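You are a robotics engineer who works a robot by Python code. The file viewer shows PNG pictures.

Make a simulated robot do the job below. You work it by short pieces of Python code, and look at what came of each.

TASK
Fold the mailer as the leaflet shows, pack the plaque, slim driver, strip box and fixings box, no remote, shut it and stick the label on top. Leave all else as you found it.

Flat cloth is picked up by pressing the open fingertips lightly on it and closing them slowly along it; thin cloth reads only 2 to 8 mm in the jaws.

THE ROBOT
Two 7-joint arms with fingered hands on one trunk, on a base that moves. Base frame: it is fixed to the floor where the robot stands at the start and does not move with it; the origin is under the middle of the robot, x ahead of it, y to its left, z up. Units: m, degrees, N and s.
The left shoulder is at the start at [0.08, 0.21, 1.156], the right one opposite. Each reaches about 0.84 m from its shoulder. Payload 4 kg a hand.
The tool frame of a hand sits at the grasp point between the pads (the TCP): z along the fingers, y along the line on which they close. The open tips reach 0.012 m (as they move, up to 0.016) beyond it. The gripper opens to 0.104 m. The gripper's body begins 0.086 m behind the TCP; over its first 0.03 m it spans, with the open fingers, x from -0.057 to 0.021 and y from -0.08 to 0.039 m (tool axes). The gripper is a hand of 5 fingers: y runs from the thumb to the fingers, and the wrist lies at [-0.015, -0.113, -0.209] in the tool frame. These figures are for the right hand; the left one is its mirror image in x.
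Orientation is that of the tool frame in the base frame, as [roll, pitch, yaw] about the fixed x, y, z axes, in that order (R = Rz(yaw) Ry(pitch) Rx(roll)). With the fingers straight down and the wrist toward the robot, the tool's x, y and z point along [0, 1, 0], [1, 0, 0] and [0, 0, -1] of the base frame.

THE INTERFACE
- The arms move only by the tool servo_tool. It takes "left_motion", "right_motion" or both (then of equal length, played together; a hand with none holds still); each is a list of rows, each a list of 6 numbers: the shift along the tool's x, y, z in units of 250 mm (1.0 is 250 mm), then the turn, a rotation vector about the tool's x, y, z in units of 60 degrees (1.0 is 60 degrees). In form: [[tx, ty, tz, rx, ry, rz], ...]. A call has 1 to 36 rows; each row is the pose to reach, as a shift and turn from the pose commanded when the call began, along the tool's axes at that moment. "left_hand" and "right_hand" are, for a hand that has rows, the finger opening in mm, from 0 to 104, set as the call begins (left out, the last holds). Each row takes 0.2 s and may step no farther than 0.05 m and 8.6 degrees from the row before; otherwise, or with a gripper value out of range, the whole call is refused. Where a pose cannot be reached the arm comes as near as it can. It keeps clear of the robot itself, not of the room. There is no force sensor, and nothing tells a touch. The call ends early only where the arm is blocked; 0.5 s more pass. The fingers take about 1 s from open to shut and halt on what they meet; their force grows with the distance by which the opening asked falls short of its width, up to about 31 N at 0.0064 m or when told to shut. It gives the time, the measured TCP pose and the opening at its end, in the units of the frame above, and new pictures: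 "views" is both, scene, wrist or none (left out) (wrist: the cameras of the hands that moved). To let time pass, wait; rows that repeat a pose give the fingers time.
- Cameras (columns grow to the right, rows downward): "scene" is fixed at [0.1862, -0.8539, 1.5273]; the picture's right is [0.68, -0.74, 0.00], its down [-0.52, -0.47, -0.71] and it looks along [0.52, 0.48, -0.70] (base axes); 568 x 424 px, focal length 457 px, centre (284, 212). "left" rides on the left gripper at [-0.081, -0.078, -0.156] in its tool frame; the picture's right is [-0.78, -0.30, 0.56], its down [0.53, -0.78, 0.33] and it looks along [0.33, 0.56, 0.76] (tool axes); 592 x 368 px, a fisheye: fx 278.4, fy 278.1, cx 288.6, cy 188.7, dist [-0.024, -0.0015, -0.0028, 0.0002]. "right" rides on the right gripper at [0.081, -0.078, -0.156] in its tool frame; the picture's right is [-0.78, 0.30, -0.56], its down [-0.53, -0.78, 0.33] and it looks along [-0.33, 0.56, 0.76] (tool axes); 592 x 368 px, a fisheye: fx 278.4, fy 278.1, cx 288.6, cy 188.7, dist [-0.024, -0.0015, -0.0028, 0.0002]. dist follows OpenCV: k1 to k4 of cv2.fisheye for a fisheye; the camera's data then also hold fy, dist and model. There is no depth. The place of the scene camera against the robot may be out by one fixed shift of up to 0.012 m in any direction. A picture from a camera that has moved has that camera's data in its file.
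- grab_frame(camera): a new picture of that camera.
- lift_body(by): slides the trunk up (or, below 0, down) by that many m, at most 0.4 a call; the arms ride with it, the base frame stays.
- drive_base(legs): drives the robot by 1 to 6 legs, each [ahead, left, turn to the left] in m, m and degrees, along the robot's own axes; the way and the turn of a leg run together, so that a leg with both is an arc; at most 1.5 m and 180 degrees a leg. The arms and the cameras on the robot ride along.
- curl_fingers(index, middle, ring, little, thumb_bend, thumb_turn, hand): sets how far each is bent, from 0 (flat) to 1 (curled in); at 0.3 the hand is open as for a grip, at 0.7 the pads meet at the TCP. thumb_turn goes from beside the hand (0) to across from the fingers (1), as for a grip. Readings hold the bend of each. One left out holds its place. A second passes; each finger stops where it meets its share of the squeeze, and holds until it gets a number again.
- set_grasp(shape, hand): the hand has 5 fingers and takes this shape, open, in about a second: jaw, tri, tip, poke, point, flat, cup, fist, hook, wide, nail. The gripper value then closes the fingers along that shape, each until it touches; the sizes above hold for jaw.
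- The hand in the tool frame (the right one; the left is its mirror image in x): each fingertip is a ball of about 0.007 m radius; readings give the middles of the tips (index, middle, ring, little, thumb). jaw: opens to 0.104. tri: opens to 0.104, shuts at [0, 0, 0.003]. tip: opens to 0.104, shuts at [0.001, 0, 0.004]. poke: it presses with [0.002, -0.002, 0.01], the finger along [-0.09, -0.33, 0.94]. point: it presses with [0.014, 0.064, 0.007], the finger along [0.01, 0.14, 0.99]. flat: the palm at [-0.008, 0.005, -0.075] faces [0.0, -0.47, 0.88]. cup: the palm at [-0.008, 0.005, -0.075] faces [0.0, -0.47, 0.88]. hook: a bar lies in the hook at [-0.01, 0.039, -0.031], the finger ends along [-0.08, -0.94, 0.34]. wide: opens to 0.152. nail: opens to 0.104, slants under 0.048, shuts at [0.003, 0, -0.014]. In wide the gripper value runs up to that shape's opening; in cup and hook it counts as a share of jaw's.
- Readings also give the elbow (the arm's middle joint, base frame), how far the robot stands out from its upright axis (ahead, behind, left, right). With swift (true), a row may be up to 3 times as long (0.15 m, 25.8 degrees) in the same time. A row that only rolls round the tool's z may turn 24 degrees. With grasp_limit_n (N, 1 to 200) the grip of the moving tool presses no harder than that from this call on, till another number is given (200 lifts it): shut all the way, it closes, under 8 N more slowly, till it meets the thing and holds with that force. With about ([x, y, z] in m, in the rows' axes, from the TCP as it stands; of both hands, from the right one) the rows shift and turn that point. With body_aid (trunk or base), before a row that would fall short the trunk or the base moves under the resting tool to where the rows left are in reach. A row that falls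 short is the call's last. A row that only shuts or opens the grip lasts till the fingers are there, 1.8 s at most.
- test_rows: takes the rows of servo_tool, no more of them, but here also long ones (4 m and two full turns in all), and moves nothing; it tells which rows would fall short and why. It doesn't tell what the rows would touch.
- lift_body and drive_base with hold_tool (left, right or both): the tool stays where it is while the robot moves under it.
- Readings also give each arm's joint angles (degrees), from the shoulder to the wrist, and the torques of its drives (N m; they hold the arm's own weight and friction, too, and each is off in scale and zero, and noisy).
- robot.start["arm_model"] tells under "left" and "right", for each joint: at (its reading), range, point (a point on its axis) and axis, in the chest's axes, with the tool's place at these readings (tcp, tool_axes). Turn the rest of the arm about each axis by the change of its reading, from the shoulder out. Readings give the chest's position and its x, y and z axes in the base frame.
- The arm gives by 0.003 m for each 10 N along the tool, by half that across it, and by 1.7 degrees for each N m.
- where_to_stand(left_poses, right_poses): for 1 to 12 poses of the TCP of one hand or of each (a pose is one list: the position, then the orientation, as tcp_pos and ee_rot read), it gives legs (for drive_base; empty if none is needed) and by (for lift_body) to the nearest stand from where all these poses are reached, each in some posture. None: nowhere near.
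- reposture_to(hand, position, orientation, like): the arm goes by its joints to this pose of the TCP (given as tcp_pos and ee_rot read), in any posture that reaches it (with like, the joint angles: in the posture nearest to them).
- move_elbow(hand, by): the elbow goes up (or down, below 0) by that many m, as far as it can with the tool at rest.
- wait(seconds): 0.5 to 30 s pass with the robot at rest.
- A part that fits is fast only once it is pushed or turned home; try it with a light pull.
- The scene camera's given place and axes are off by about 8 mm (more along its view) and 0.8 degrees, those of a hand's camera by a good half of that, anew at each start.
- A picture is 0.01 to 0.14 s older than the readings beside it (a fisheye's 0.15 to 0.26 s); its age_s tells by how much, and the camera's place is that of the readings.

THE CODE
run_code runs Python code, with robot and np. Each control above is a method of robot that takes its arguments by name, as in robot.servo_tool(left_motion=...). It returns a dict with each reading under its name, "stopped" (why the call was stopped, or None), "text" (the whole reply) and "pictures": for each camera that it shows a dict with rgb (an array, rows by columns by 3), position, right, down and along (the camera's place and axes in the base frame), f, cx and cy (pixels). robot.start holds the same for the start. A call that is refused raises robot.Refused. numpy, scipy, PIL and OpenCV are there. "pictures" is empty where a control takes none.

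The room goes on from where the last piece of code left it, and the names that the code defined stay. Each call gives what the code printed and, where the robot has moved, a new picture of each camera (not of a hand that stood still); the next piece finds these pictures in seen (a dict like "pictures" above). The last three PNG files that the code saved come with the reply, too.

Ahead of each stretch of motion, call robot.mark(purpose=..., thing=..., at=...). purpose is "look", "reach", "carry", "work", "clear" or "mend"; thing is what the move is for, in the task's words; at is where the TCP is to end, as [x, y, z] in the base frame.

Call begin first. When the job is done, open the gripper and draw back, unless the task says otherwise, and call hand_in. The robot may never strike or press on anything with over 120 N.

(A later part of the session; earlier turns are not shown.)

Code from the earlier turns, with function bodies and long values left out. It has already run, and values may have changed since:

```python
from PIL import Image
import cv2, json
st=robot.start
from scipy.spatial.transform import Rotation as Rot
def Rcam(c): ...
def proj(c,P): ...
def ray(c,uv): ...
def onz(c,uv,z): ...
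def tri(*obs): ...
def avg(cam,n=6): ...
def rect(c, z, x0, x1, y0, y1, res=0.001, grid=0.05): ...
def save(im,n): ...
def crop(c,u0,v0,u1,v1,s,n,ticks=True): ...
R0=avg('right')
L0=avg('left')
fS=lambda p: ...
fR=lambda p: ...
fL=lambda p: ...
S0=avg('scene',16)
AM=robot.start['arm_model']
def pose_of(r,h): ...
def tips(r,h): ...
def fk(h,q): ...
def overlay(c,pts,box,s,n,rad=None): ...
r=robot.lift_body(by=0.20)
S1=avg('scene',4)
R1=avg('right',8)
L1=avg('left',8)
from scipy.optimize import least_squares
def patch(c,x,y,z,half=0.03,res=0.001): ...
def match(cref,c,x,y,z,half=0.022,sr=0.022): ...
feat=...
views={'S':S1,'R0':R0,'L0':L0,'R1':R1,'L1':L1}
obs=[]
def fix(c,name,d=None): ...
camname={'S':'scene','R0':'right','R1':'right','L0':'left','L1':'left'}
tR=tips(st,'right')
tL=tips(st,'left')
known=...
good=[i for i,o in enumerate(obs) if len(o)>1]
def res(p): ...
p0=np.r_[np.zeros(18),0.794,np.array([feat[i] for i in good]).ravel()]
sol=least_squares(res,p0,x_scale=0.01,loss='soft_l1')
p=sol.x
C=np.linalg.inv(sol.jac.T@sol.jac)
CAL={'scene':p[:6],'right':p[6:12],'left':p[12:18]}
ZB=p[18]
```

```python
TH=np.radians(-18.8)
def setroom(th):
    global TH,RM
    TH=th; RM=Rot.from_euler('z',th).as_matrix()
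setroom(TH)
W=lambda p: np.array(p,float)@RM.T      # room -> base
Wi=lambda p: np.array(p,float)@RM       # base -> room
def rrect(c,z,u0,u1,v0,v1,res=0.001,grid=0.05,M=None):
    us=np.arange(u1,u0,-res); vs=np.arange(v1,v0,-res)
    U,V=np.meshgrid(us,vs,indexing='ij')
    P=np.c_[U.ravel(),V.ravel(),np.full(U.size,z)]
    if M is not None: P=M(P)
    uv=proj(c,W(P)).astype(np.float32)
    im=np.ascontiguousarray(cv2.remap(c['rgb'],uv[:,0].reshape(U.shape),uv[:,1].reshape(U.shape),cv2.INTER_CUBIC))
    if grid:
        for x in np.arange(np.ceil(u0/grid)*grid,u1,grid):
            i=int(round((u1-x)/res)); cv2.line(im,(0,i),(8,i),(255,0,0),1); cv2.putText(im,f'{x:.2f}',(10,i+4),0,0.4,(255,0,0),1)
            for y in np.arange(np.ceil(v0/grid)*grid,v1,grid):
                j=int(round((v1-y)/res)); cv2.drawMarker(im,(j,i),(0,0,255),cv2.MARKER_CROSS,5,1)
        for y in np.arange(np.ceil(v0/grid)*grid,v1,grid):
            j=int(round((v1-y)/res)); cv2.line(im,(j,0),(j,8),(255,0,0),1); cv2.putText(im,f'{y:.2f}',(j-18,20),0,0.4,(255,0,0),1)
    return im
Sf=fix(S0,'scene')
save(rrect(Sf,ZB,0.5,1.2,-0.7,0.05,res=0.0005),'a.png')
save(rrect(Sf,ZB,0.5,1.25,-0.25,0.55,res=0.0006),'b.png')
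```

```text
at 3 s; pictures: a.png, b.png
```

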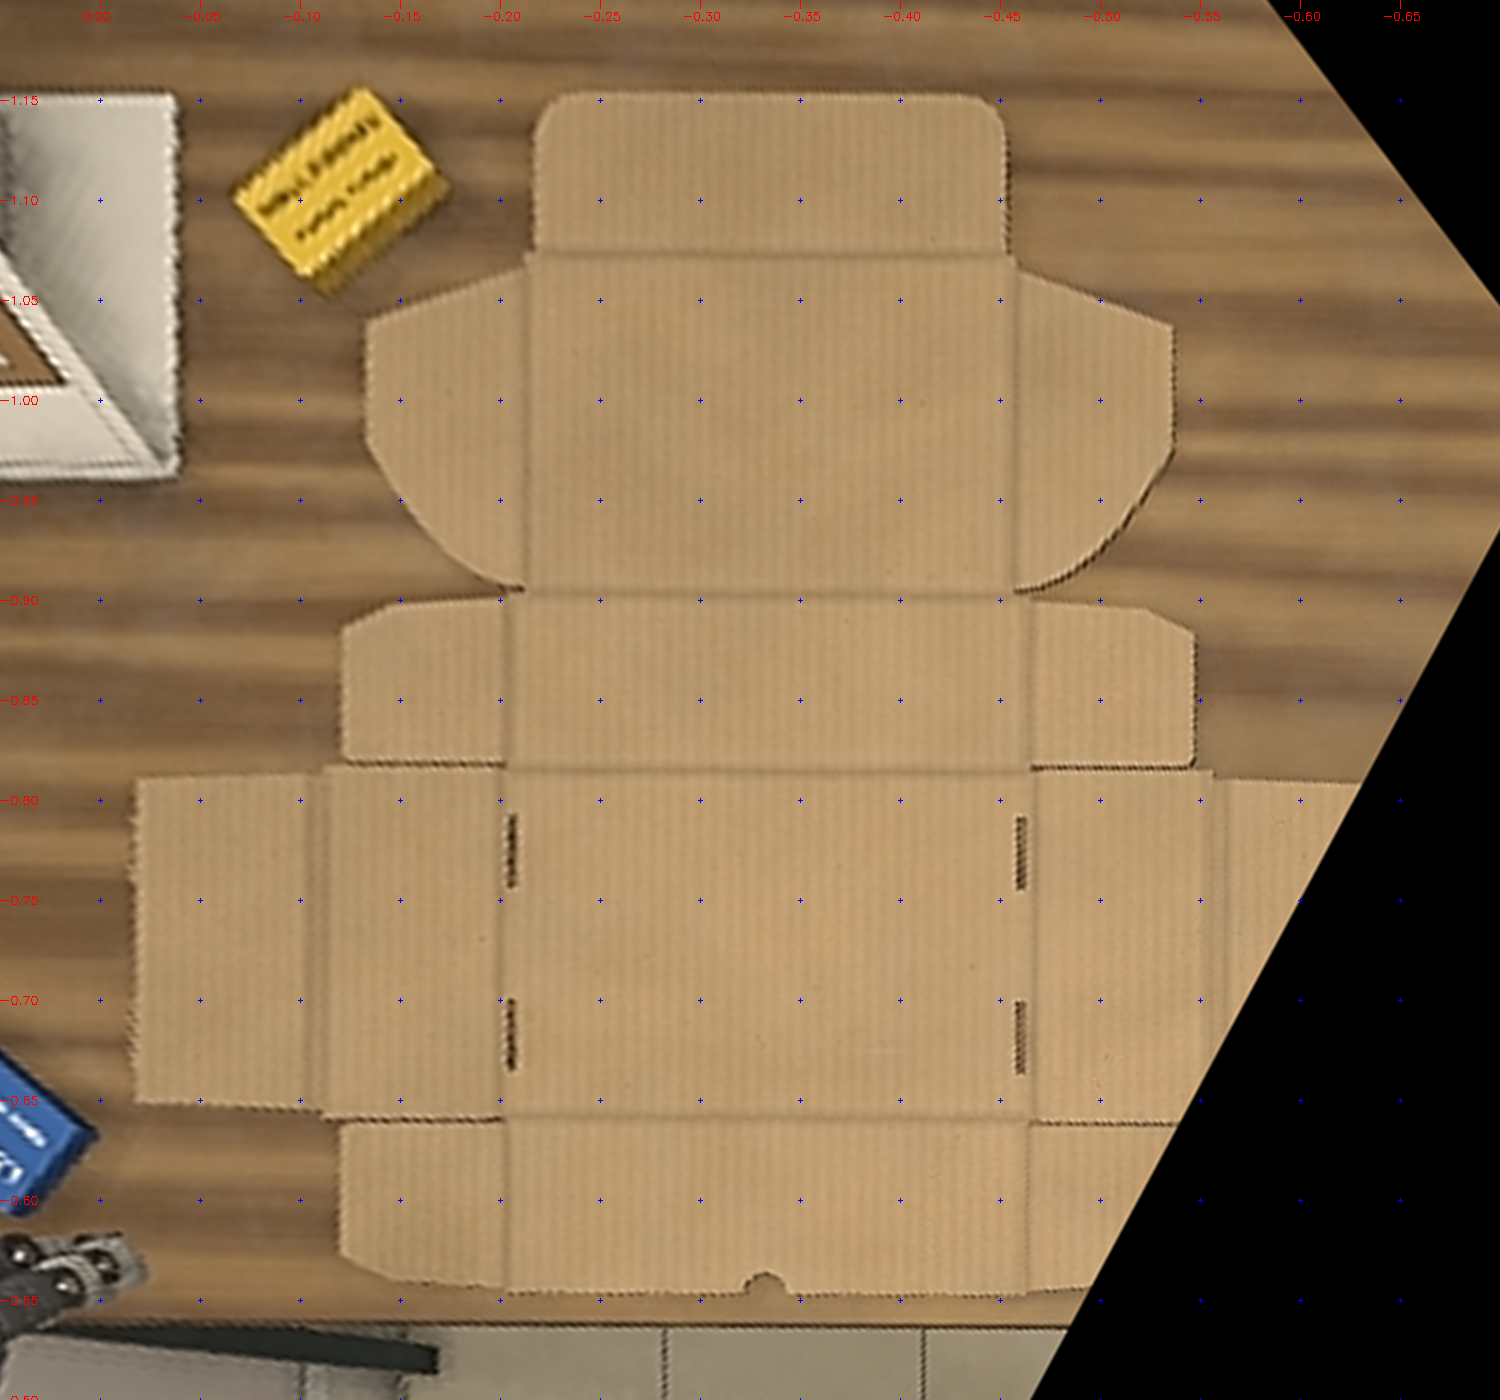

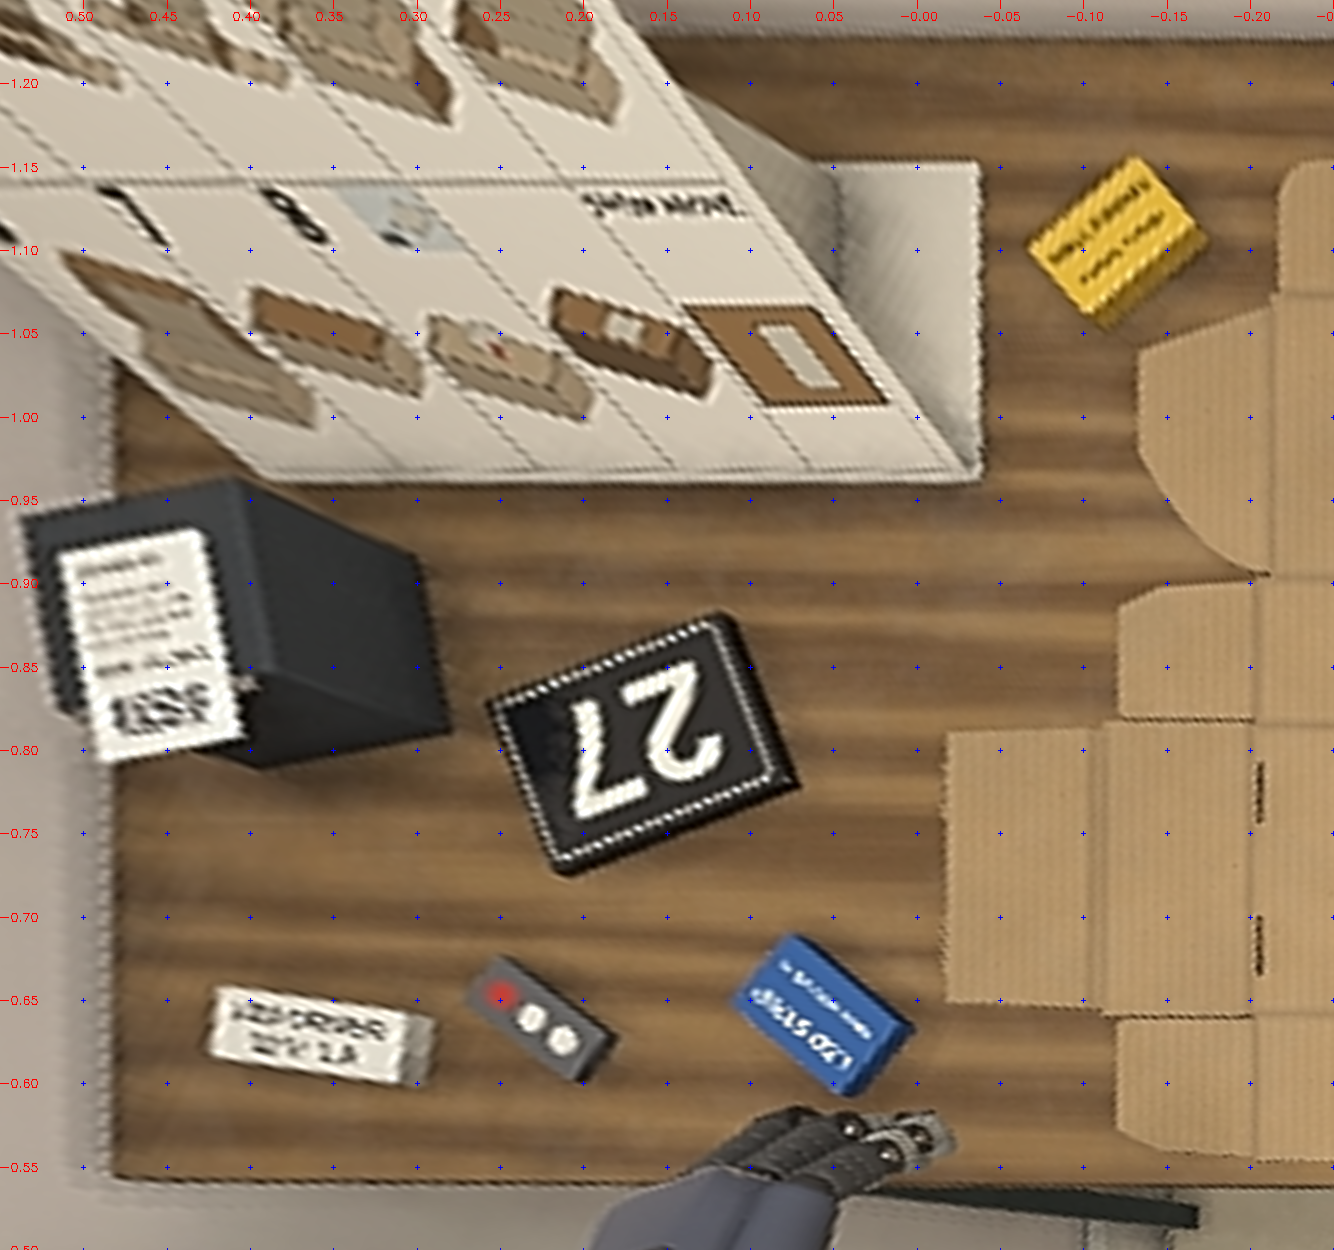

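```python
setroom(np.radians(-19.1))
R_DOWN=np.array([[0,1,0],[1,0,0],[0,0,-1]],float).T
def ori(yaw=0,pitch=0,roll=0):
    # room frame; yaw: heading of tool y; pitch>0: tool z tips toward tool y's heading; roll about the heading
    return Rot.from_euler('z',yaw,degrees=True).as_matrix()@Rot.from_euler('x',roll,degrees=True).as_matrix()@Rot.from_euler('y',-pitch,degrees=True).as_matrix()@R_DOWN
def ik(h,p,R,q0,w=None,it=60):
    q=np.array(q0,float); rg=np.array(AM[h]['range'])
    for i in range(it):
        pp,RR,P,Ax=fk(h,q)
        e=np.r_[p-pp,0.3*Rot.from_matrix(R@RR.T).as_rotvec()]
        if np.linalg.norm(e)<3e-4: break
        J=np.r_[np.cross(Ax,pp-P).T,0.3*Ax.T]
        dq=J.T@np.linalg.solve(J@J.T+1e-4*np.eye(6),e)
        m=np.abs(dq).max(); dq*=min(1,0.3/m)
        q=np.clip(q+np.degrees(dq),rg[:,0],rg[:,1])
    return q,np.linalg.norm(e),P
def reach(h,p,R,base,n=12,seed=0):
    # base=(u,v,heading,chest z) in room frame
    Rb=Rot.from_euler('z',base[2],degrees=True).as_matrix(); c=np.array([base[0],base[1],base[3]])
    pc=Rb.T@(np.array(p)-c); Rc=Rb.T@R; rg=np.array(AM[h]['range']); rs=np.random.RandomState(seed); out=[]
    for i in range(n):
        q,e,P=ik(h,pc,Rc,np.array(AM[h]['at'])+(rs.randn(7)*40 if i else 0))
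        if e<1e-3: out.append((min((q-rg[:,0]).min(),(rg[:,1]-q).min()),q,Rb@P[3]+c,Rb@P[5]+c))
    out.sort(key=lambda t:-t[0]); return out
def tcp_for(pt,R,off): return np.array(pt,float)-R@np.array(off,float)
def show(h,name,pt,R,off,base):
    o=reach(h,tcp_for(pt,R,off),R,base)
    print(name,h,len(o),*( [round(o[0][0]),o[0][1].round(0),'elb',o[0][2].round(2),'wr',o[0][3].round(2)] if o else []))
for base in [(0.13,-0.155,0,1.33)]:
    show('right','hold',(0.75,-0.39,0.789),ori(30,-10),(0,0.06,0),base)
    show('right','hold2',(0.50,-0.39,0.78),ori(30,-10),(0,0.06,0),base)
    show('left','front',(0.52,-0.25,0.76),ori(-45),(-0.014,0.106,-0.02),base)
    show('left','front2',(0.62,-0.25,0.85),ori(-45),(-0.014,0.106,-0.02),base)
    show('left','wing',(0.80,-0.17,0.79),ori(-55,-5),(-0.014,0.106,-0.02),base)
    show('left','wing2',(0.60,-0.17,0.94),ori(-100,10),(-0.014,0.106,-0.02),base)
```

```text
hold right 12 42 [ 34.  38. -47.  44.  46. -52. -39.] elb [ 0.35 -0.47  1.09] wr [ 0.64 -0.47  1.03]
hold2 right 11 45 [ 39. -13.  -6.  94.  24. -70. -69.] elb [ 0.14 -0.31  1.04] wr [ 0.39 -0.47  1.02]
front left 12 56 [ -9. -10. -21.  78.  11. -34. -23.] elb [0.14 0.07 1.04] wr [ 0.39 -0.07  0.95]
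front2 left 12 61 [-36.   5.  12.  83.  14. -54. -26.] elb [0.21 0.05 1.03] wr [ 0.49 -0.07  1.04]
wing left 0
wing2 left 12 21 [ -22.   76.  126.   51.  -69.  -88. -142.] elb [ 0.48 -0.07  1.27] wr [0.67 0.07 1.09]
at 3 s; pictures: none, as the robot has not moved
```

```python
from scipy.spatial.transform import Slerp
from scipy.ndimage import gaussian_filter1d
CMD={}; LAST={'r':r}
def rpose(r,h):
    p,R=pose_of(r,h); return Wi(p),RM.T@R
def rtips(r,h): return Wi(tips(r,h))
def sync(r=None,hs=('left','right')):
    r=r or LAST['r']
    for h in hs: CMD[h]=rpose(r,h)
sync()
def plan(paths,v=0.035,w=7.0,smooth=0.12,ease=True):
    n=max(len(x) for x in paths.values()); D={}; K=40
    for h,wp in paths.items():
        wp=[CMD[h]]+list(wp); wp=wp+[wp[-1]]*(n+1-len(wp))
        t=np.linspace(0,n,n*K+1)
        P=np.array([np.interp(t,np.arange(n+1),[x[0][i] for x in wp]) for i in range(3)]).T
        Q=Slerp(np.arange(n+1),Rot.from_matrix(np.array([x[1] for x in wp])))(t).as_quat()
        for i in range(1,len(Q)):
            if Q[i]@Q[i-1]<0: Q[i]*=-1
        if smooth and n>1:
            def sm(A):
                m=K; E=np.r_[2*A[0]-A[m:0:-1],A,2*A[-1]-A[-2:-m-2:-1]]
                return gaussian_filter1d(E,smooth*K,axis=0)[m:-m]
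            P=sm(P); Q=sm(Q)
        D[h]=(P,Rot.from_quat(Q))
    vv=np.repeat(np.broadcast_to(v,(n,)),K).astype(float)
    c=np.zeros(n*K)
    for h,(P,Q) in D.items():
        c=np.maximum(c,np.maximum(np.linalg.norm(np.diff(P,axis=0),axis=1)/vv,np.degrees((Q[:-1].inv()*Q[1:]).magnitude())/w))
    s=np.r_[0,np.cumsum(c+1e-7)]; L=s[-1]
    N=max(1,int(np.ceil(L+(1.0 if ease and L>2 else 0)))); st_=np.ones(N)
    if ease and N>3: st_[0]=st_[-1]=0.5
    ss=np.cumsum(st_)/st_.sum()*L; idx=np.interp(ss,s,np.arange(len(s)))
    out={}
    for h,(P,Q) in D.items():
        Pp=np.array([np.interp(idx,np.arange(len(s)),P[:,i]) for i in range(3)]).T
        Qq=Slerp(np.arange(len(s)),Q)(np.clip(idx,0,len(s)-1)).as_matrix()
        out[h]=list(zip(Pp,Qq))
    return out
def rows_of(h,poses):
    p0,R0_=CMD[h]
    return [list(map(float,np.r_[R0_.T@(p-p0)/0.25,np.degrees(Rot.from_matrix(R0_.T@R).as_rotvec())/60])) for p,R in poses]
def report(r,hs=('left','right')):
    print('t',r['time'],'stopped:',r['stopped'])
    for h in hs:
        p,R=rpose(r,h); e=np.degrees(Rot.from_matrix(R@CMD[h][1].T).as_rotvec())
        print(' ',h,'tcp',p,'err mm',((p-CMD[h][0])*1000).round(1),'rot',e.round(1),'w',r[h+'_grip_width'],'elb',Wi(r[h+'_elbow']).round(2),'q',r[h+'_joint angles'],'tq',r[h+'_joint torques'])
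def test(left=None,right=None,**kw):
    paths={h:x for h,x in (('left',left),('right',right)) if x is not None}
    pl=plan(paths,**kw); N=len(next(iter(pl.values())))
    ix=np.unique(np.linspace(0,N-1,min(N,36)).round().astype(int))
    t=robot.test_rows(**{h+'_motion':rows_of(h,[pl[h][i] for i in ix]) for h in pl}); print(N,'rows:',t['text'][:900])
def play(pl,hands={},quiet=False,**kw):
    N=len(next(iter(pl.values())))
    nch=int(np.ceil(N/36)); sz=int(np.ceil(N/nch))
    for i in range(0,N,sz):
        a={h+'_motion':rows_of(h,pl[h][i:i+sz]) for h in pl}
        if i==0: a.update({h+'_hand':x for h,x in hands.items() if x is not None})
        r=robot.servo_tool(**a,**kw); LAST['r']=r
        for h in pl: CMD[h]=pl[h][i:i+sz][-1]
        if r['stopped']:
            print('STOPPED',r['stopped']); report(r,list(pl)); sync(r,list(pl)); return r
    if not quiet: report(r)
    return r
def go(left=None,right=None,lh=None,rh=None,v=0.035,w=7.0,smooth=0.12,ease=True,hold=0,quiet=False,**kw):
    paths={h:x for h,x in (('left',left),('right',right)) if x is not None}
    pl=plan(paths,v,w,smooth,ease)
    for h in pl: pl[h]+= [pl[h][-1]]*hold
    return play(pl,{'left':lh,'right':rh},quiet,**kw)
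def mark(purpose,thing,p): robot.mark(purpose=purpose,thing=thing,at=[round(float(x),4) for x in W(p)])
def cam(name,n=4): return fix(avg(name,n),name)
print(CMD)
Lp=(Wi([0.42,-0.03,1.17]),ori(-30)); Rp=(Wi([0.50,-0.30,1.15]),ori(35))
test(left=[Lp],right=[Rp])
```

```text
{'left': (array([0.4134, 0.1121, 1.1907]), array([[-0.3256,  0.9455, -0.0039],
       [ 0.9455,  0.3256,  0.0005],
       [ 0.0017, -0.0035, -1.    ]])), 'right': (array([ 0.4669, -0.2144,  1.1956]), array([[-0.3272,  0.9449, -0.0039],
       [ 0.9449,  0.3272,  0.0005],
       [ 0.0017, -0.0035, -1.    ]]))}
9 rows: every row is in reach
left fingertips at the last pose, as now bent (base frame): [[0.452, -0.077, 1.169], [0.466, -0.067, 1.168], [0.479, -0.056, 1.172], [0.489, -0.044, 1.191], [0.38, 0.015, 1.169]]
right fingertips at the last pose, as now bent (base frame): [[0.553, -0.277, 1.149], [0.559, -0.293, 1.148], [0.563, -0.309, 1.152], [0.565, -0.324, 1.171], [0.442, -0.314, 1.15]]
at 3 s; pictures: scene
```

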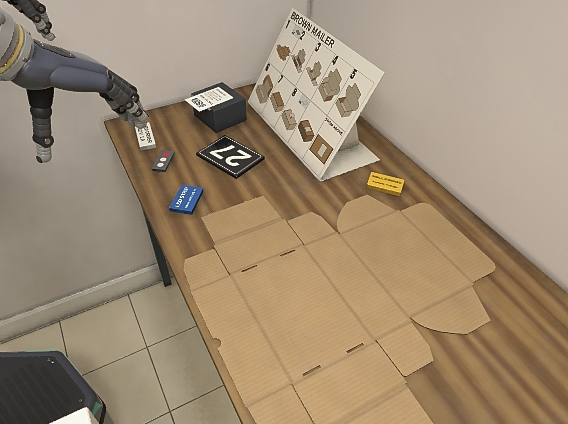

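```python
Lp=(Wi([0.42,-0.03,1.17]),ori(-40)); Rp=(Wi([0.50,-0.22,1.15]),ori(45))
mark('reach','mailer',Rp[0])
r=go(left=[Lp],right=[Rp])
L2=cam('left'); R2=cam('right')
save(np.array(Image.fromarray(L2['rgb']).resize((1480,920),Image.BICUBIC)),'a.png')
```

```text
t 6.1 stopped: None
  left tcp [0.406  0.1089 1.1711] err mm [-0.7 -0.1  1.1] rot [-0.1 -0.  -0.1] w 0.1038 elb [0.16 0.04 1.18] q [-65.1, 56.6, 53.5, 108.1, -19.8, -115.6, -56.8] tq [0.66, 8.96, -3.0, 1.21, 0.73, 0.38, -0.03]
  right tcp [ 0.5432 -0.0438  1.1527] err mm [-1.2  0.5  2.7] rot [ 0.  -0.4  0.1] w 0.1038 elb [ 0.33 -0.32  1.17] q [54.0, 54.5, -55.9, 106.7, 54.6, -89.9, 3.4] tq [0.52, 8.91, 3.31, 2.75, -0.02, 0.89, -0.01]
at 6 s; pictures: scene, right, left, a.png
```

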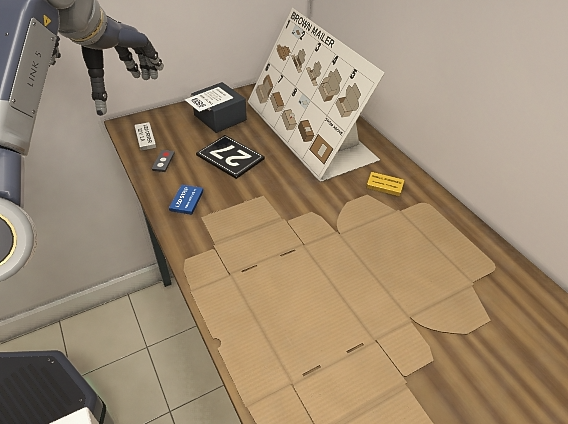

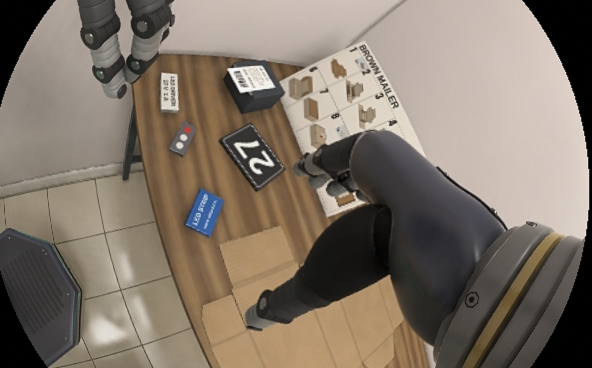

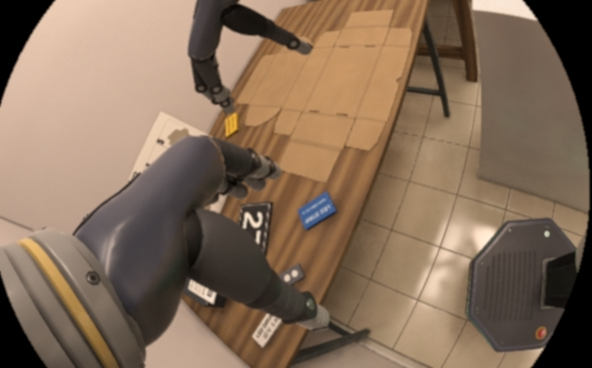

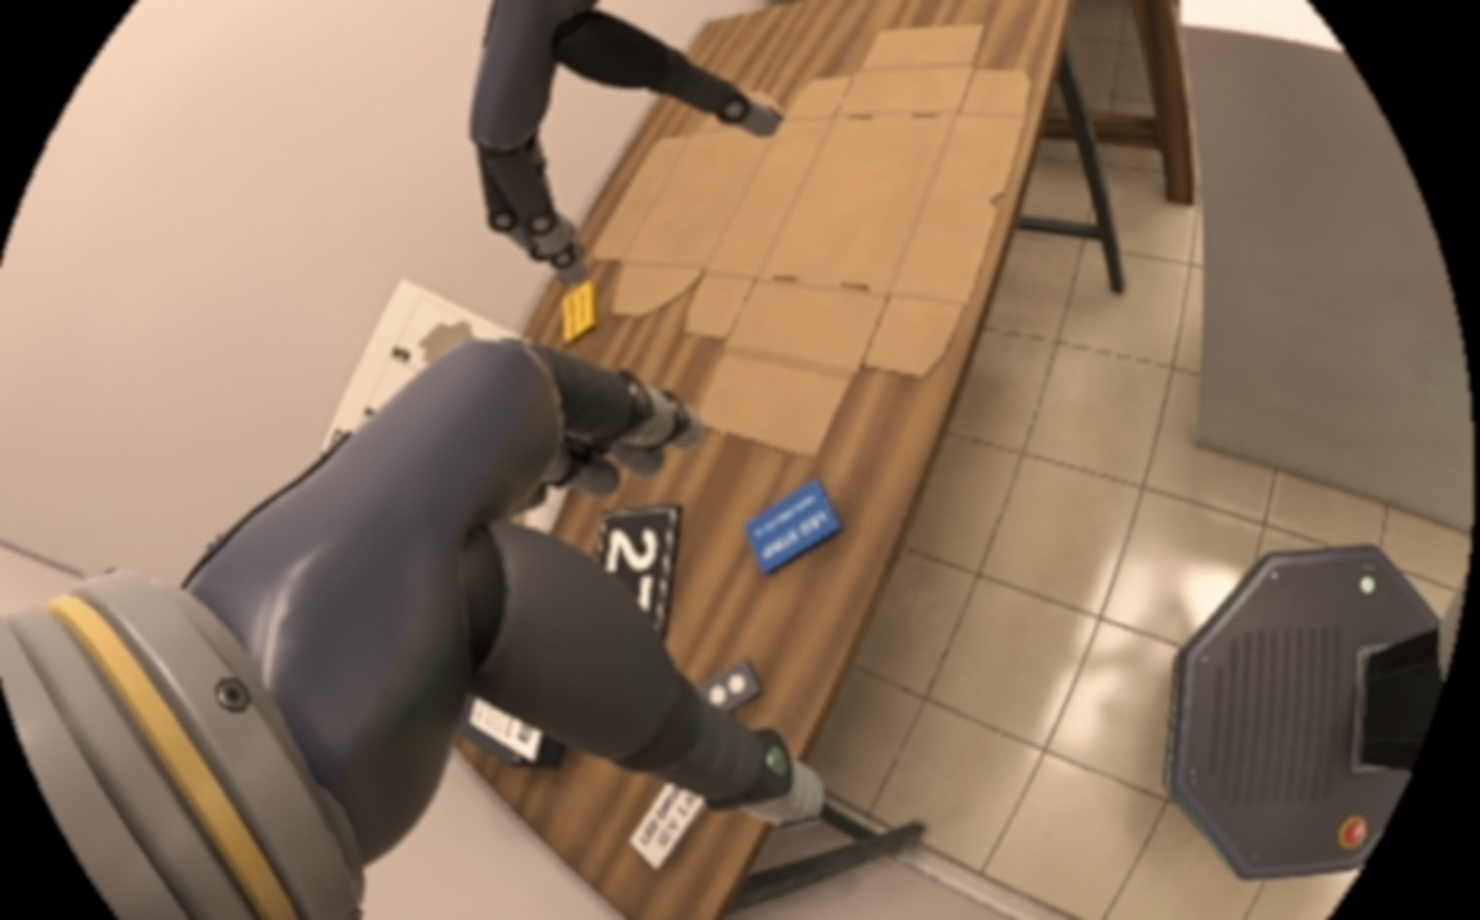

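```python
f=lambda a,b:(a/2.5-.5,b/2.5-.5)
print(Wi(onz(L2,f(1197,440),0)),Wi(onz(L2,f(1470,530),0)))
t=tri((L2,f(1183,26)),(Sf,(87.5,407))); print(Wi(t[0]),t[1])
print(Wi(onz(L2,f(1340,52),t[0][2])),Wi(onz(L2,f(1300,2),t[0][2])),Wi(onz(L2,f(1190,2),t[0][2])))
for q in [(1360,647),(1355,768),(1178,655),(1172,790),(1270,555),(1380,547)]: print(onz(L2,f(*q),0.25))
print('table right end',Wi(onz(L2,f(708,20),0.78)),Wi(onz(L2,f(810,2),0.78)))
save(rrect(L2,ZB,0.45,1.25,-0.8,0.2,res=0.0008),'a.png')
```

```text
[ 0.3483 -0.4341  0.    ] [-0.3171 -0.4326  0.    ]
[ 0.355  -0.4295  0.9447] [9.32671572806644e-05, 9.553843155241325e-05]
[ 0.2076 -0.4302  0.9447] [ 0.2375 -0.4993  0.9447] [ 0.3484 -0.4704  0.9447]
[-0.0584 -0.0904  0.25  ]
[-0.0634  0.087   0.25  ]
[ 0.2517 -0.0945  0.25  ]
[0.2418 0.1048 0.25  ]
[ 0.0995 -0.2368  0.25  ]
[-0.1031 -0.2362  0.25  ]
table right end [ 1.231  -0.7741  0.78  ] [ 0.9881 -0.761   0.78  ]
at 6 s; pictures: a.png
```

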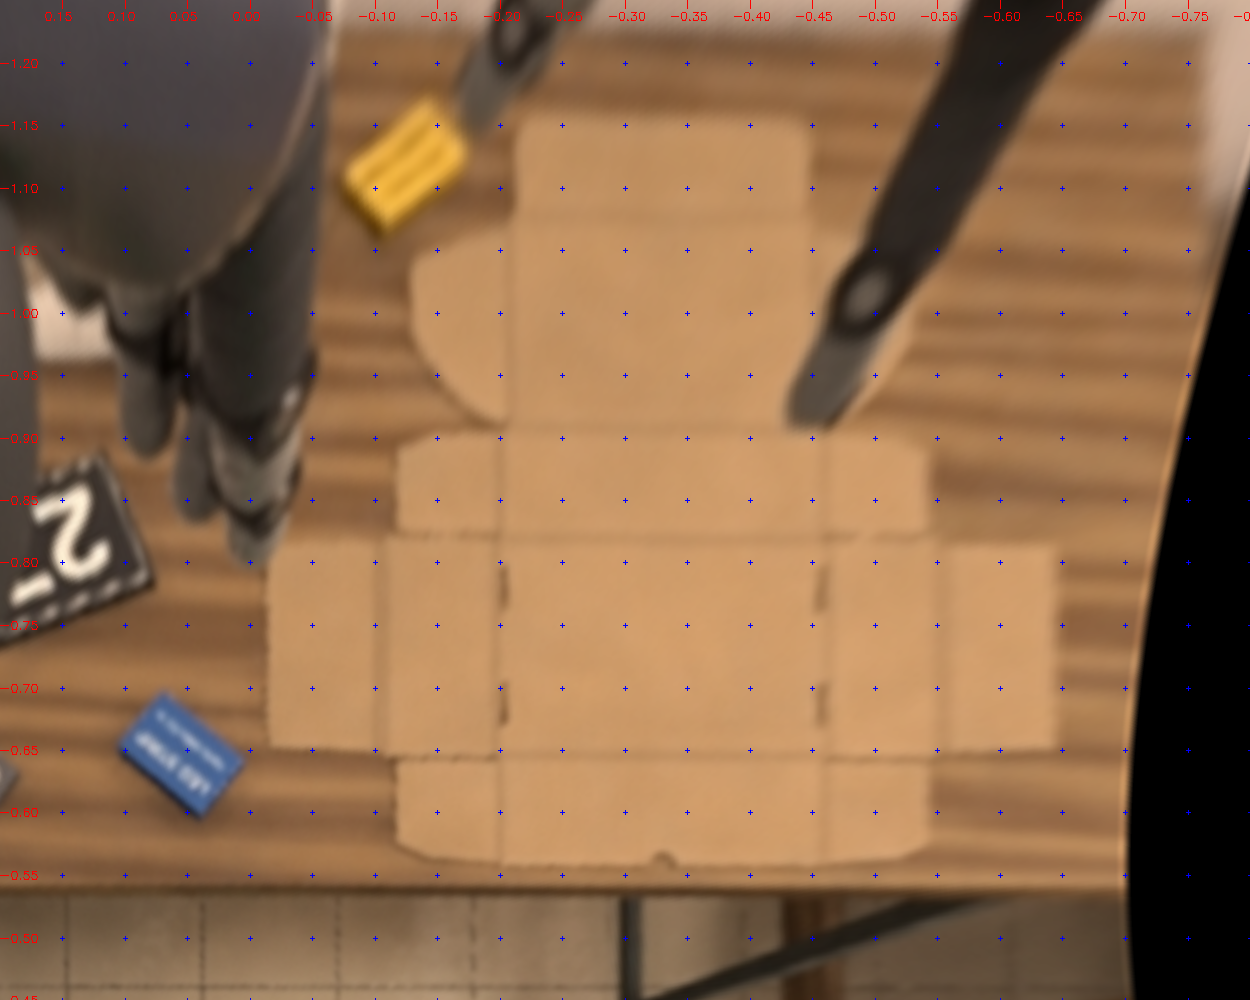

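```python
L=0.233*1.005; a=np.radians(-52.85)
mark('reach','mailer',[0.67,-0.38,1.15])
r=robot.drive_base(legs=[[L*np.cos(a),L*np.sin(a),-19.1]]); LAST['r']=r; sync(); report(r)
def basepose(r):
    ax=np.array(r['chest axes']); c=Wi(r['chest position']); return (c[0],c[1],np.degrees(np.arctan2(ax[0][1],ax[0][0])-TH),c[2])
print(basepose(r),r['robot x, y, heading'],r['chest axes'],r['stands out'])
```

```text
t 13.8 stopped: stopped in leg 1: the robot was blocked; the commanded pose is now the measured one
  left tcp [ 0.5841 -0.1803  1.1711] err mm [0. 0. 0.] rot [0. 0. 0.] w 0.1038 elb [ 0.33 -0.17  1.18] q [-65.1, 56.6, 53.4, 108.2, -19.8, -115.7, -56.7] tq [0.66, 8.35, -2.77, 1.46, 0.73, 0.3, -0.07]
  right tcp [ 0.6676 -0.3687  1.1506] err mm [0. 0. 0.] rot [0. 0. 0.] w 0.1038 elb [ 0.38 -0.56  1.17] q [53.9, 54.5, -55.8, 106.5, 54.8, -90.0, 3.4] tq [-0.12, 9.84, 3.16, 3.1, -0.11, 0.81, 0.06]
(np.float64(0.16966472888264825), np.float64(-0.1577679618084022), np.float64(0.5943894982961591), np.float64(1.3559)) [0.1049, -0.2007, -18.4] [[0.9483, -0.3174, -0.0033], [0.3174, 0.9483, 0.0027], [0.0023, -0.0036, 1.0]] [0.58, 0.27, 0.295, 0.49]
at 14 s; pictures: scene, right, left
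```

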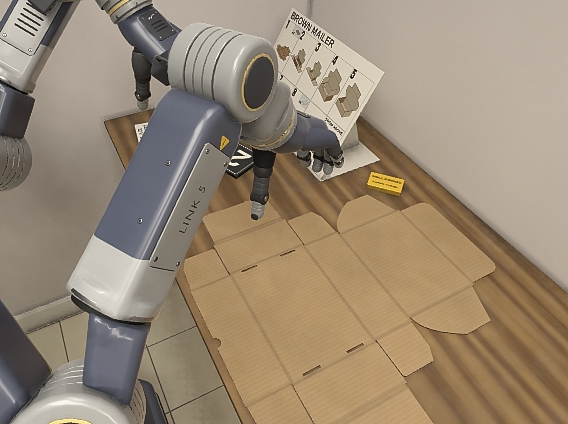

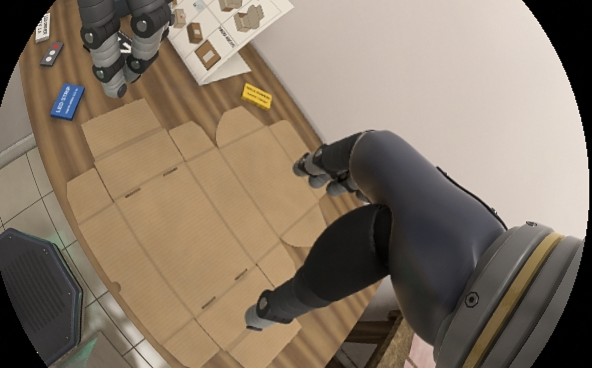

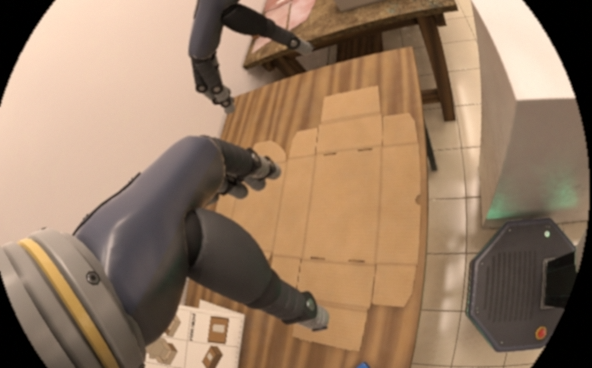

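```python
S3=cam('scene'); L3=cam('left'); R3=cam('right')
save(np.hstack([rrect(R3,ZB,0.5,1.2,-0.7,0.05,res=0.001),rrect(L3,ZB,0.5,1.2,-0.7,0.05,res=0.001)]),'a.png')
mark('reach','mailer',[0.72,-0.345,0.83])
r=robot.set_grasp(shape='flat',hand='left'); LAST['r']=r
print(r['left_fingertips'],r['left_bend'])
B=basepose(r)
show('right','hold',(0.725,-0.345,0.792),ori(80),(0,0,0),B)
show('left','front',(0.52,-0.26,0.76),ori(-30),(0,0.106,-0.02),B)
Rp=(np.array([0.722,-0.345,0.83]),ori(80)); Lp=(tcp_for((0.47,-0.22,0.85),ori(-30),(0,0.106,-0.02)),ori(-30))
test(left=[Lp],right=[Rp])
```

```text
[[-0.0111, 0.0895, -0.0176], [0.0112, 0.1018, -0.0155], [0.0318, 0.0919, -0.0174], [0.0533, 0.0717, -0.0301], [-0.048, 0.0518, -0.0449]] [0.04, 0.03, 0.05, 0.05, 0.33, 0.11]
hold right 0
front left 10 49 [-58.  -8.  -5.  72. -34. -37.  55.] elb [0.21 0.11 1.06] wr [ 0.34 -0.14  0.95]
13 rows: every row is in reach
left fingertips at the last pose, as now bent (base frame): [[0.354, -0.356, 0.847], [0.379, -0.35, 0.846], [0.388, -0.329, 0.847], [0.391, -0.3, 0.861], [0.301, -0.351, 0.875]]
right fingertips at the last pose, as now bent (base frame): [[0.591, -0.507, 0.828], [0.607, -0.514, 0.827], [0.622, -0.522, 0.831], [0.634, -0.531, 0.85], [0.54, -0.612, 0.829]]
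at 15 s; pictures: scene, right, left, a.png
```

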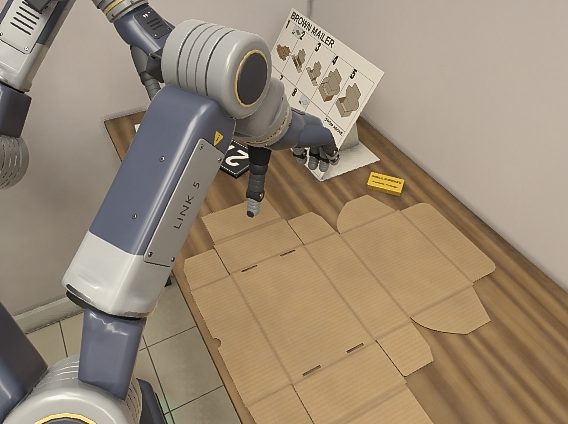

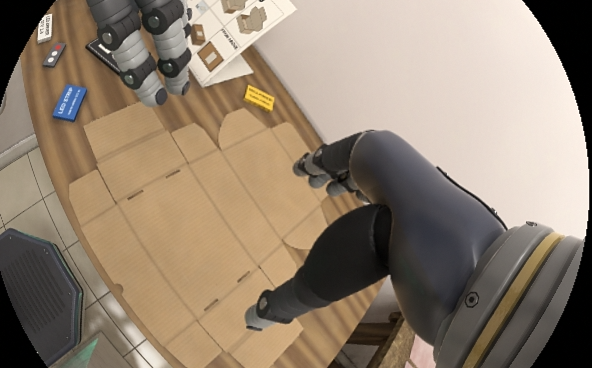

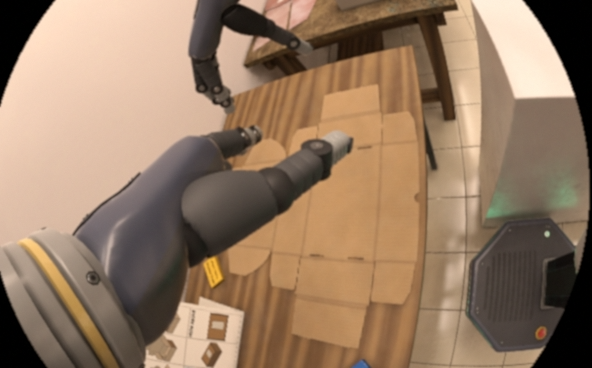

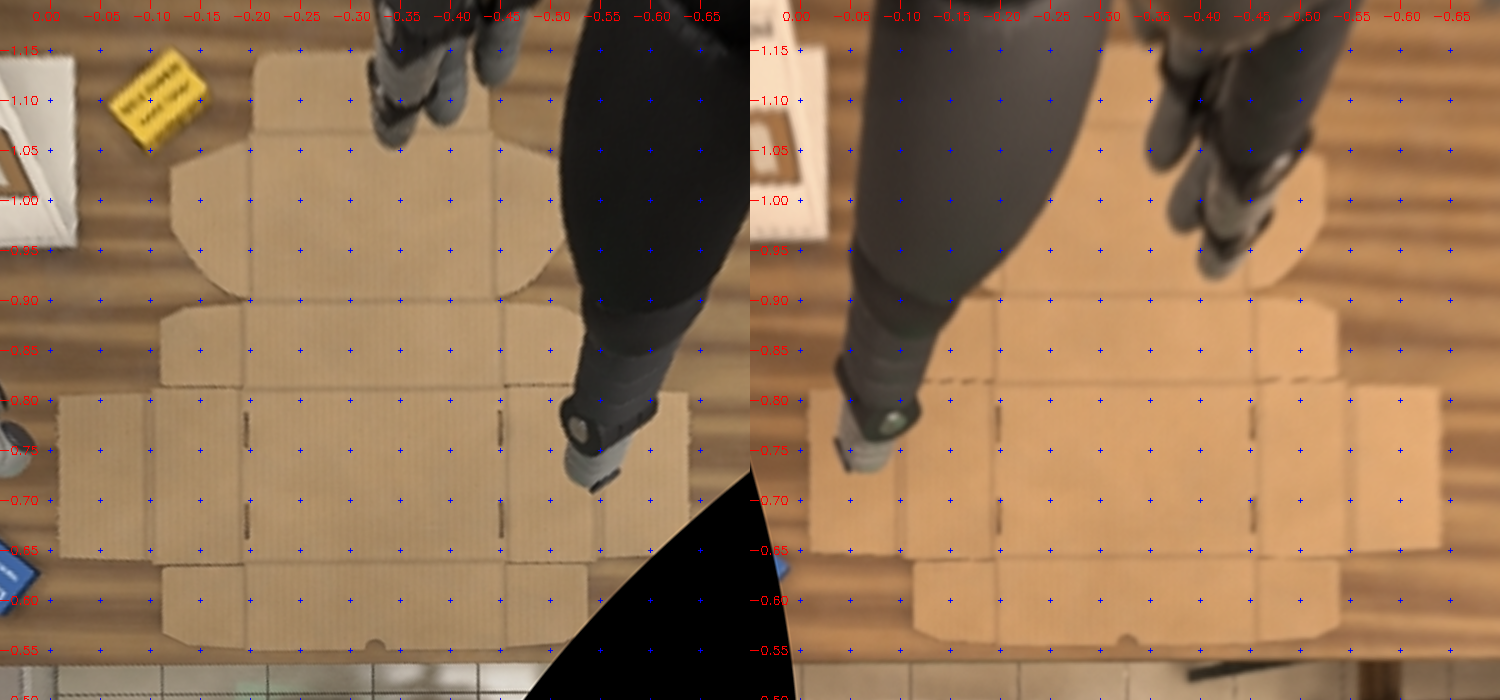

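```python
print(r['text'])
print(basepose(r)); report(r)
S3=cam('scene'); L3=cam('left'); R3=cam('right')
save(np.hstack([rrect(R3,ZB,0.5,1.2,-0.7,0.05,res=0.001),rrect(L3,ZB,0.5,1.2,-0.7,0.05,res=0.001)]),'a.png')
```

```text
time: 14.8
left_tcp_pos: [0.4917, -0.3592, 1.1706]
left_ee_rot: [179.9, 0.1, 12.4]
left_grip_width: 0.0001
left_shape: flat
left_bend: [0.04, 0.03, 0.05, 0.05, 0.33, 0.11]
left_fingertips: [[-0.0111, 0.0895, -0.0176], [0.0112, 0.1018, -0.0155], [0.0318, 0.0919, -0.0174], [0.0533, 0.0717, -0.0301], [-0.048, 0.0518, -0.0449]]
left_joint angles: [-65.1, 56.6, 53.5, 108.2, -19.8, -115.7, -56.7]
left_joint torques: [0.07, 8.69, -3.09, 0.89, 0.75, 0.48, 0.0]
left_elbow: [0.2588, -0.2674, 1.1829]
right_tcp_pos: [0.5089, -0.5635, 1.1513]
right_ee_rot: [179.9, 0.3, 97.5]
right_grip_width: 0.1038
right_shape: jaw
right_bend: [0.3, 0.3, 0.3, 0.3, 0.3, 0.97]
right_fingertips: [[0.0059, 0.0584, 0.0029], [-0.0113, 0.0589, 0.0042], [-0.0284, 0.0597, 0.0003], [-0.0421, 0.0567, -0.0192], [0.0003, -0.059, 0.0021]]
right_joint angles: [53.8, 54.6, -55.9, 106.6, 54.8, -90.0, 3.4]
right_joint torques: [1.02, 9.47, 3.46, 2.42, 0.02, 0.96, 0.01]
right_elbow: [0.1662, -0.6541, 1.1732]
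trunk travel left (down, up): [-0.731, 0.109]
robot x, y, heading: [0.1044, -0.2007, -18.4]
stands out: [0.578, 0.27, 0.298, 0.487]
chest position: [0.107, -0.201, 1.356]
chest axes: [[0.9481, -0.3179, -0.0019], [0.3179, 0.9481, 0.0003], [0.0017, -0.0009, 1.0]]
(np.float64(0.1668803312956557), np.float64(-0.15492241615289956), np.float64(0.5635850997092088), np.float64(1.356))
t 14.8 stopped: None
  left tcp [ 0.5822 -0.1785  1.1706] err mm [-2.   1.7 -0.5] rot [-0.1 -0.1  0. ] w 0.0001 elb [ 0.33 -0.17  1.18] q [-65.1, 56.6, 53.5, 108.2, -19.8, -115.7, -56.7] tq [0.07, 8.69, -3.09, 0.89, 0.75, 0.48, 0.0]
  right tcp [ 0.6653 -0.366   1.1513] err mm [-2.3  2.7  0.7] rot [-0.2 -0.1  0.3] w 0.1038 elb [ 0.37 -0.56  1.17] q [53.8, 54.6, -55.9, 106.6, 54.8, -90.0, 3.4] tq [1.02, 9.47, 3.46, 2.42, 0.02, 0.96, 0.01]
at 15 s; pictures: a.png
```

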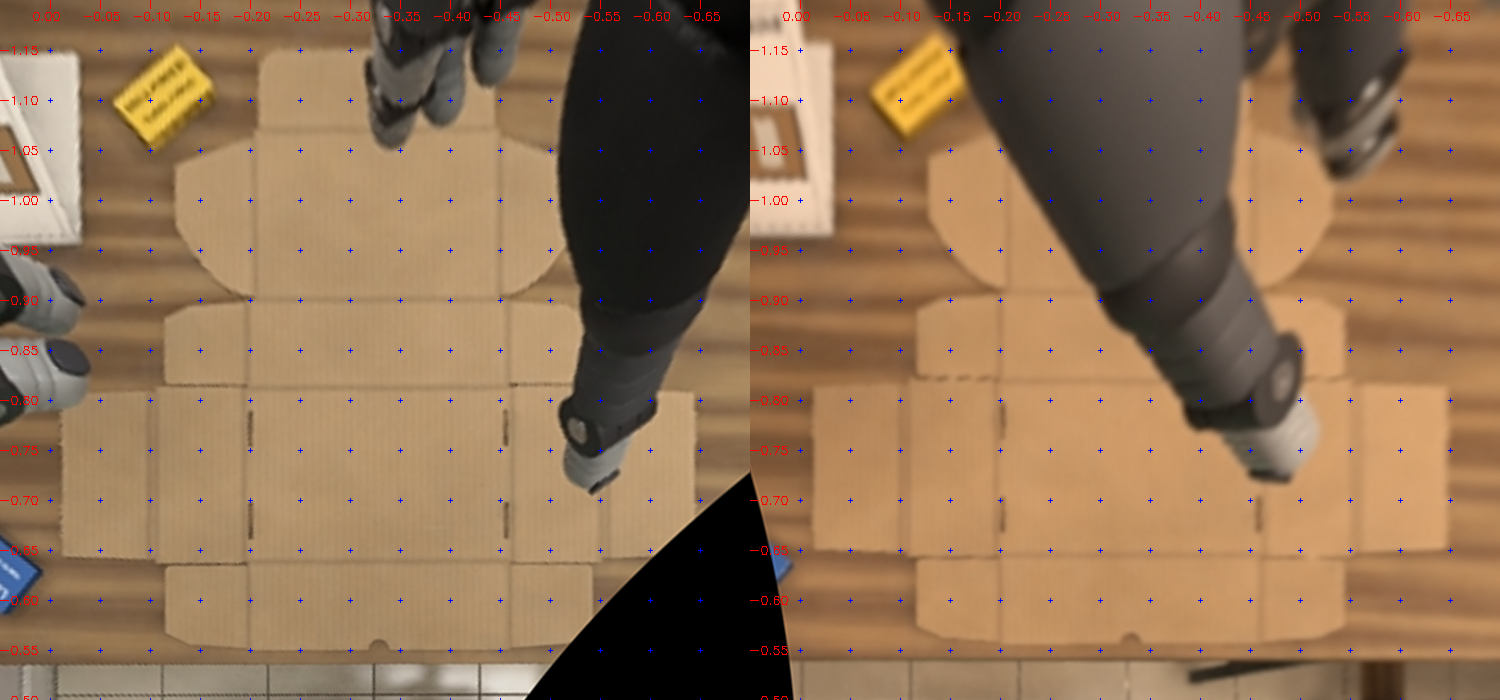

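```python
sync()
Rp=(np.array([0.715,-0.345,0.822]),ori(75)); Lp=(tcp_for((0.48,-0.23,0.83),ori(-30),(0,0.10,-0.016)),ori(-30))
test(left=[Lp],right=[(Rp[0]-[0,0,0.035],Rp[1])])
```

```text
13 rows: every row is in reach
left fingertips at the last pose, as now bent (base frame): [[0.366, -0.375, 0.831], [0.39, -0.369, 0.831], [0.399, -0.348, 0.832], [0.402, -0.319, 0.845], [0.313, -0.37, 0.859]]
right fingertips at the last pose, as now bent (base frame): [[0.591, -0.509, 0.784], [0.605, -0.518, 0.783], [0.62, -0.527, 0.787], [0.631, -0.538, 0.806], [0.53, -0.609, 0.785]]
at 15 s; pictures: scene
```

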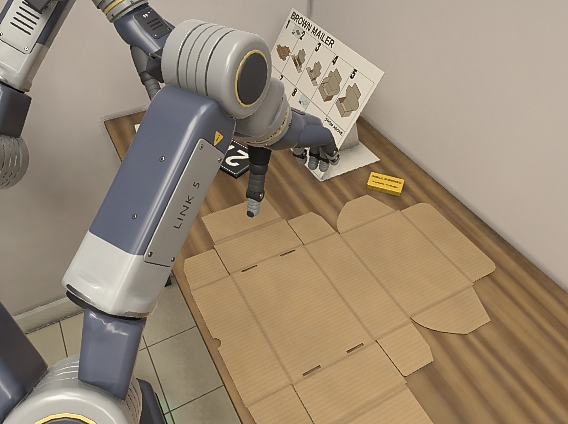

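```python
mark('reach','mailer',Rp[0])
r=go(left=[Lp],right=[Rp],rh=70); print(basepose(r)); print(r['right_fingertips'])
S4=cam('scene'); L4=cam('left'); R4=cam('right')
save(np.hstack([rrect(R4,ZB,0.5,1.2,-0.7,0.05,res=0.001),rrect(L4,ZB,0.5,1.2,-0.7,0.05,res=0.001)]),'a.png')
```

```text
t 18.8 stopped: None
  left tcp [ 0.3959 -0.1794  0.8135] err mm [ 2.5  0.6 -0.5] rot [-0.   0.1 -0.1] w 0.0959 elb [0.23 0.18 1.08] q [-87.6, -19.8, 10.9, 94.6, -29.2, -52.3, 60.9] tq [0.74, 0.2, 0.15, 4.4, -0.69, 0.32, -0.07]
  right tcp [ 0.7166 -0.3472  0.8214] err mm [ 1.6 -2.2 -0.6] rot [ 0.1  0.4 -0.4] w 0.069 elb [ 0.42 -0.47  1.14] q [29.5, 45.1, -58.3, 32.5, 82.1, -62.0, -92.0] tq [0.37, 12.04, 1.75, 4.46, 0.7, -0.09, 0.03]
(np.float64(0.16704026976666725), np.float64(-0.15507868414543313), np.float64(0.5581528097856578), np.float64(1.3564))
[[0.0056, 0.0418, 0.0038], [-0.011, 0.0416, 0.0037], [-0.0281, 0.0434, 0.0001], [-0.042, 0.043, -0.0132], [0.0003, -0.0432, 0.0026]]
at 19 s; pictures: scene, right, left, a.png
```

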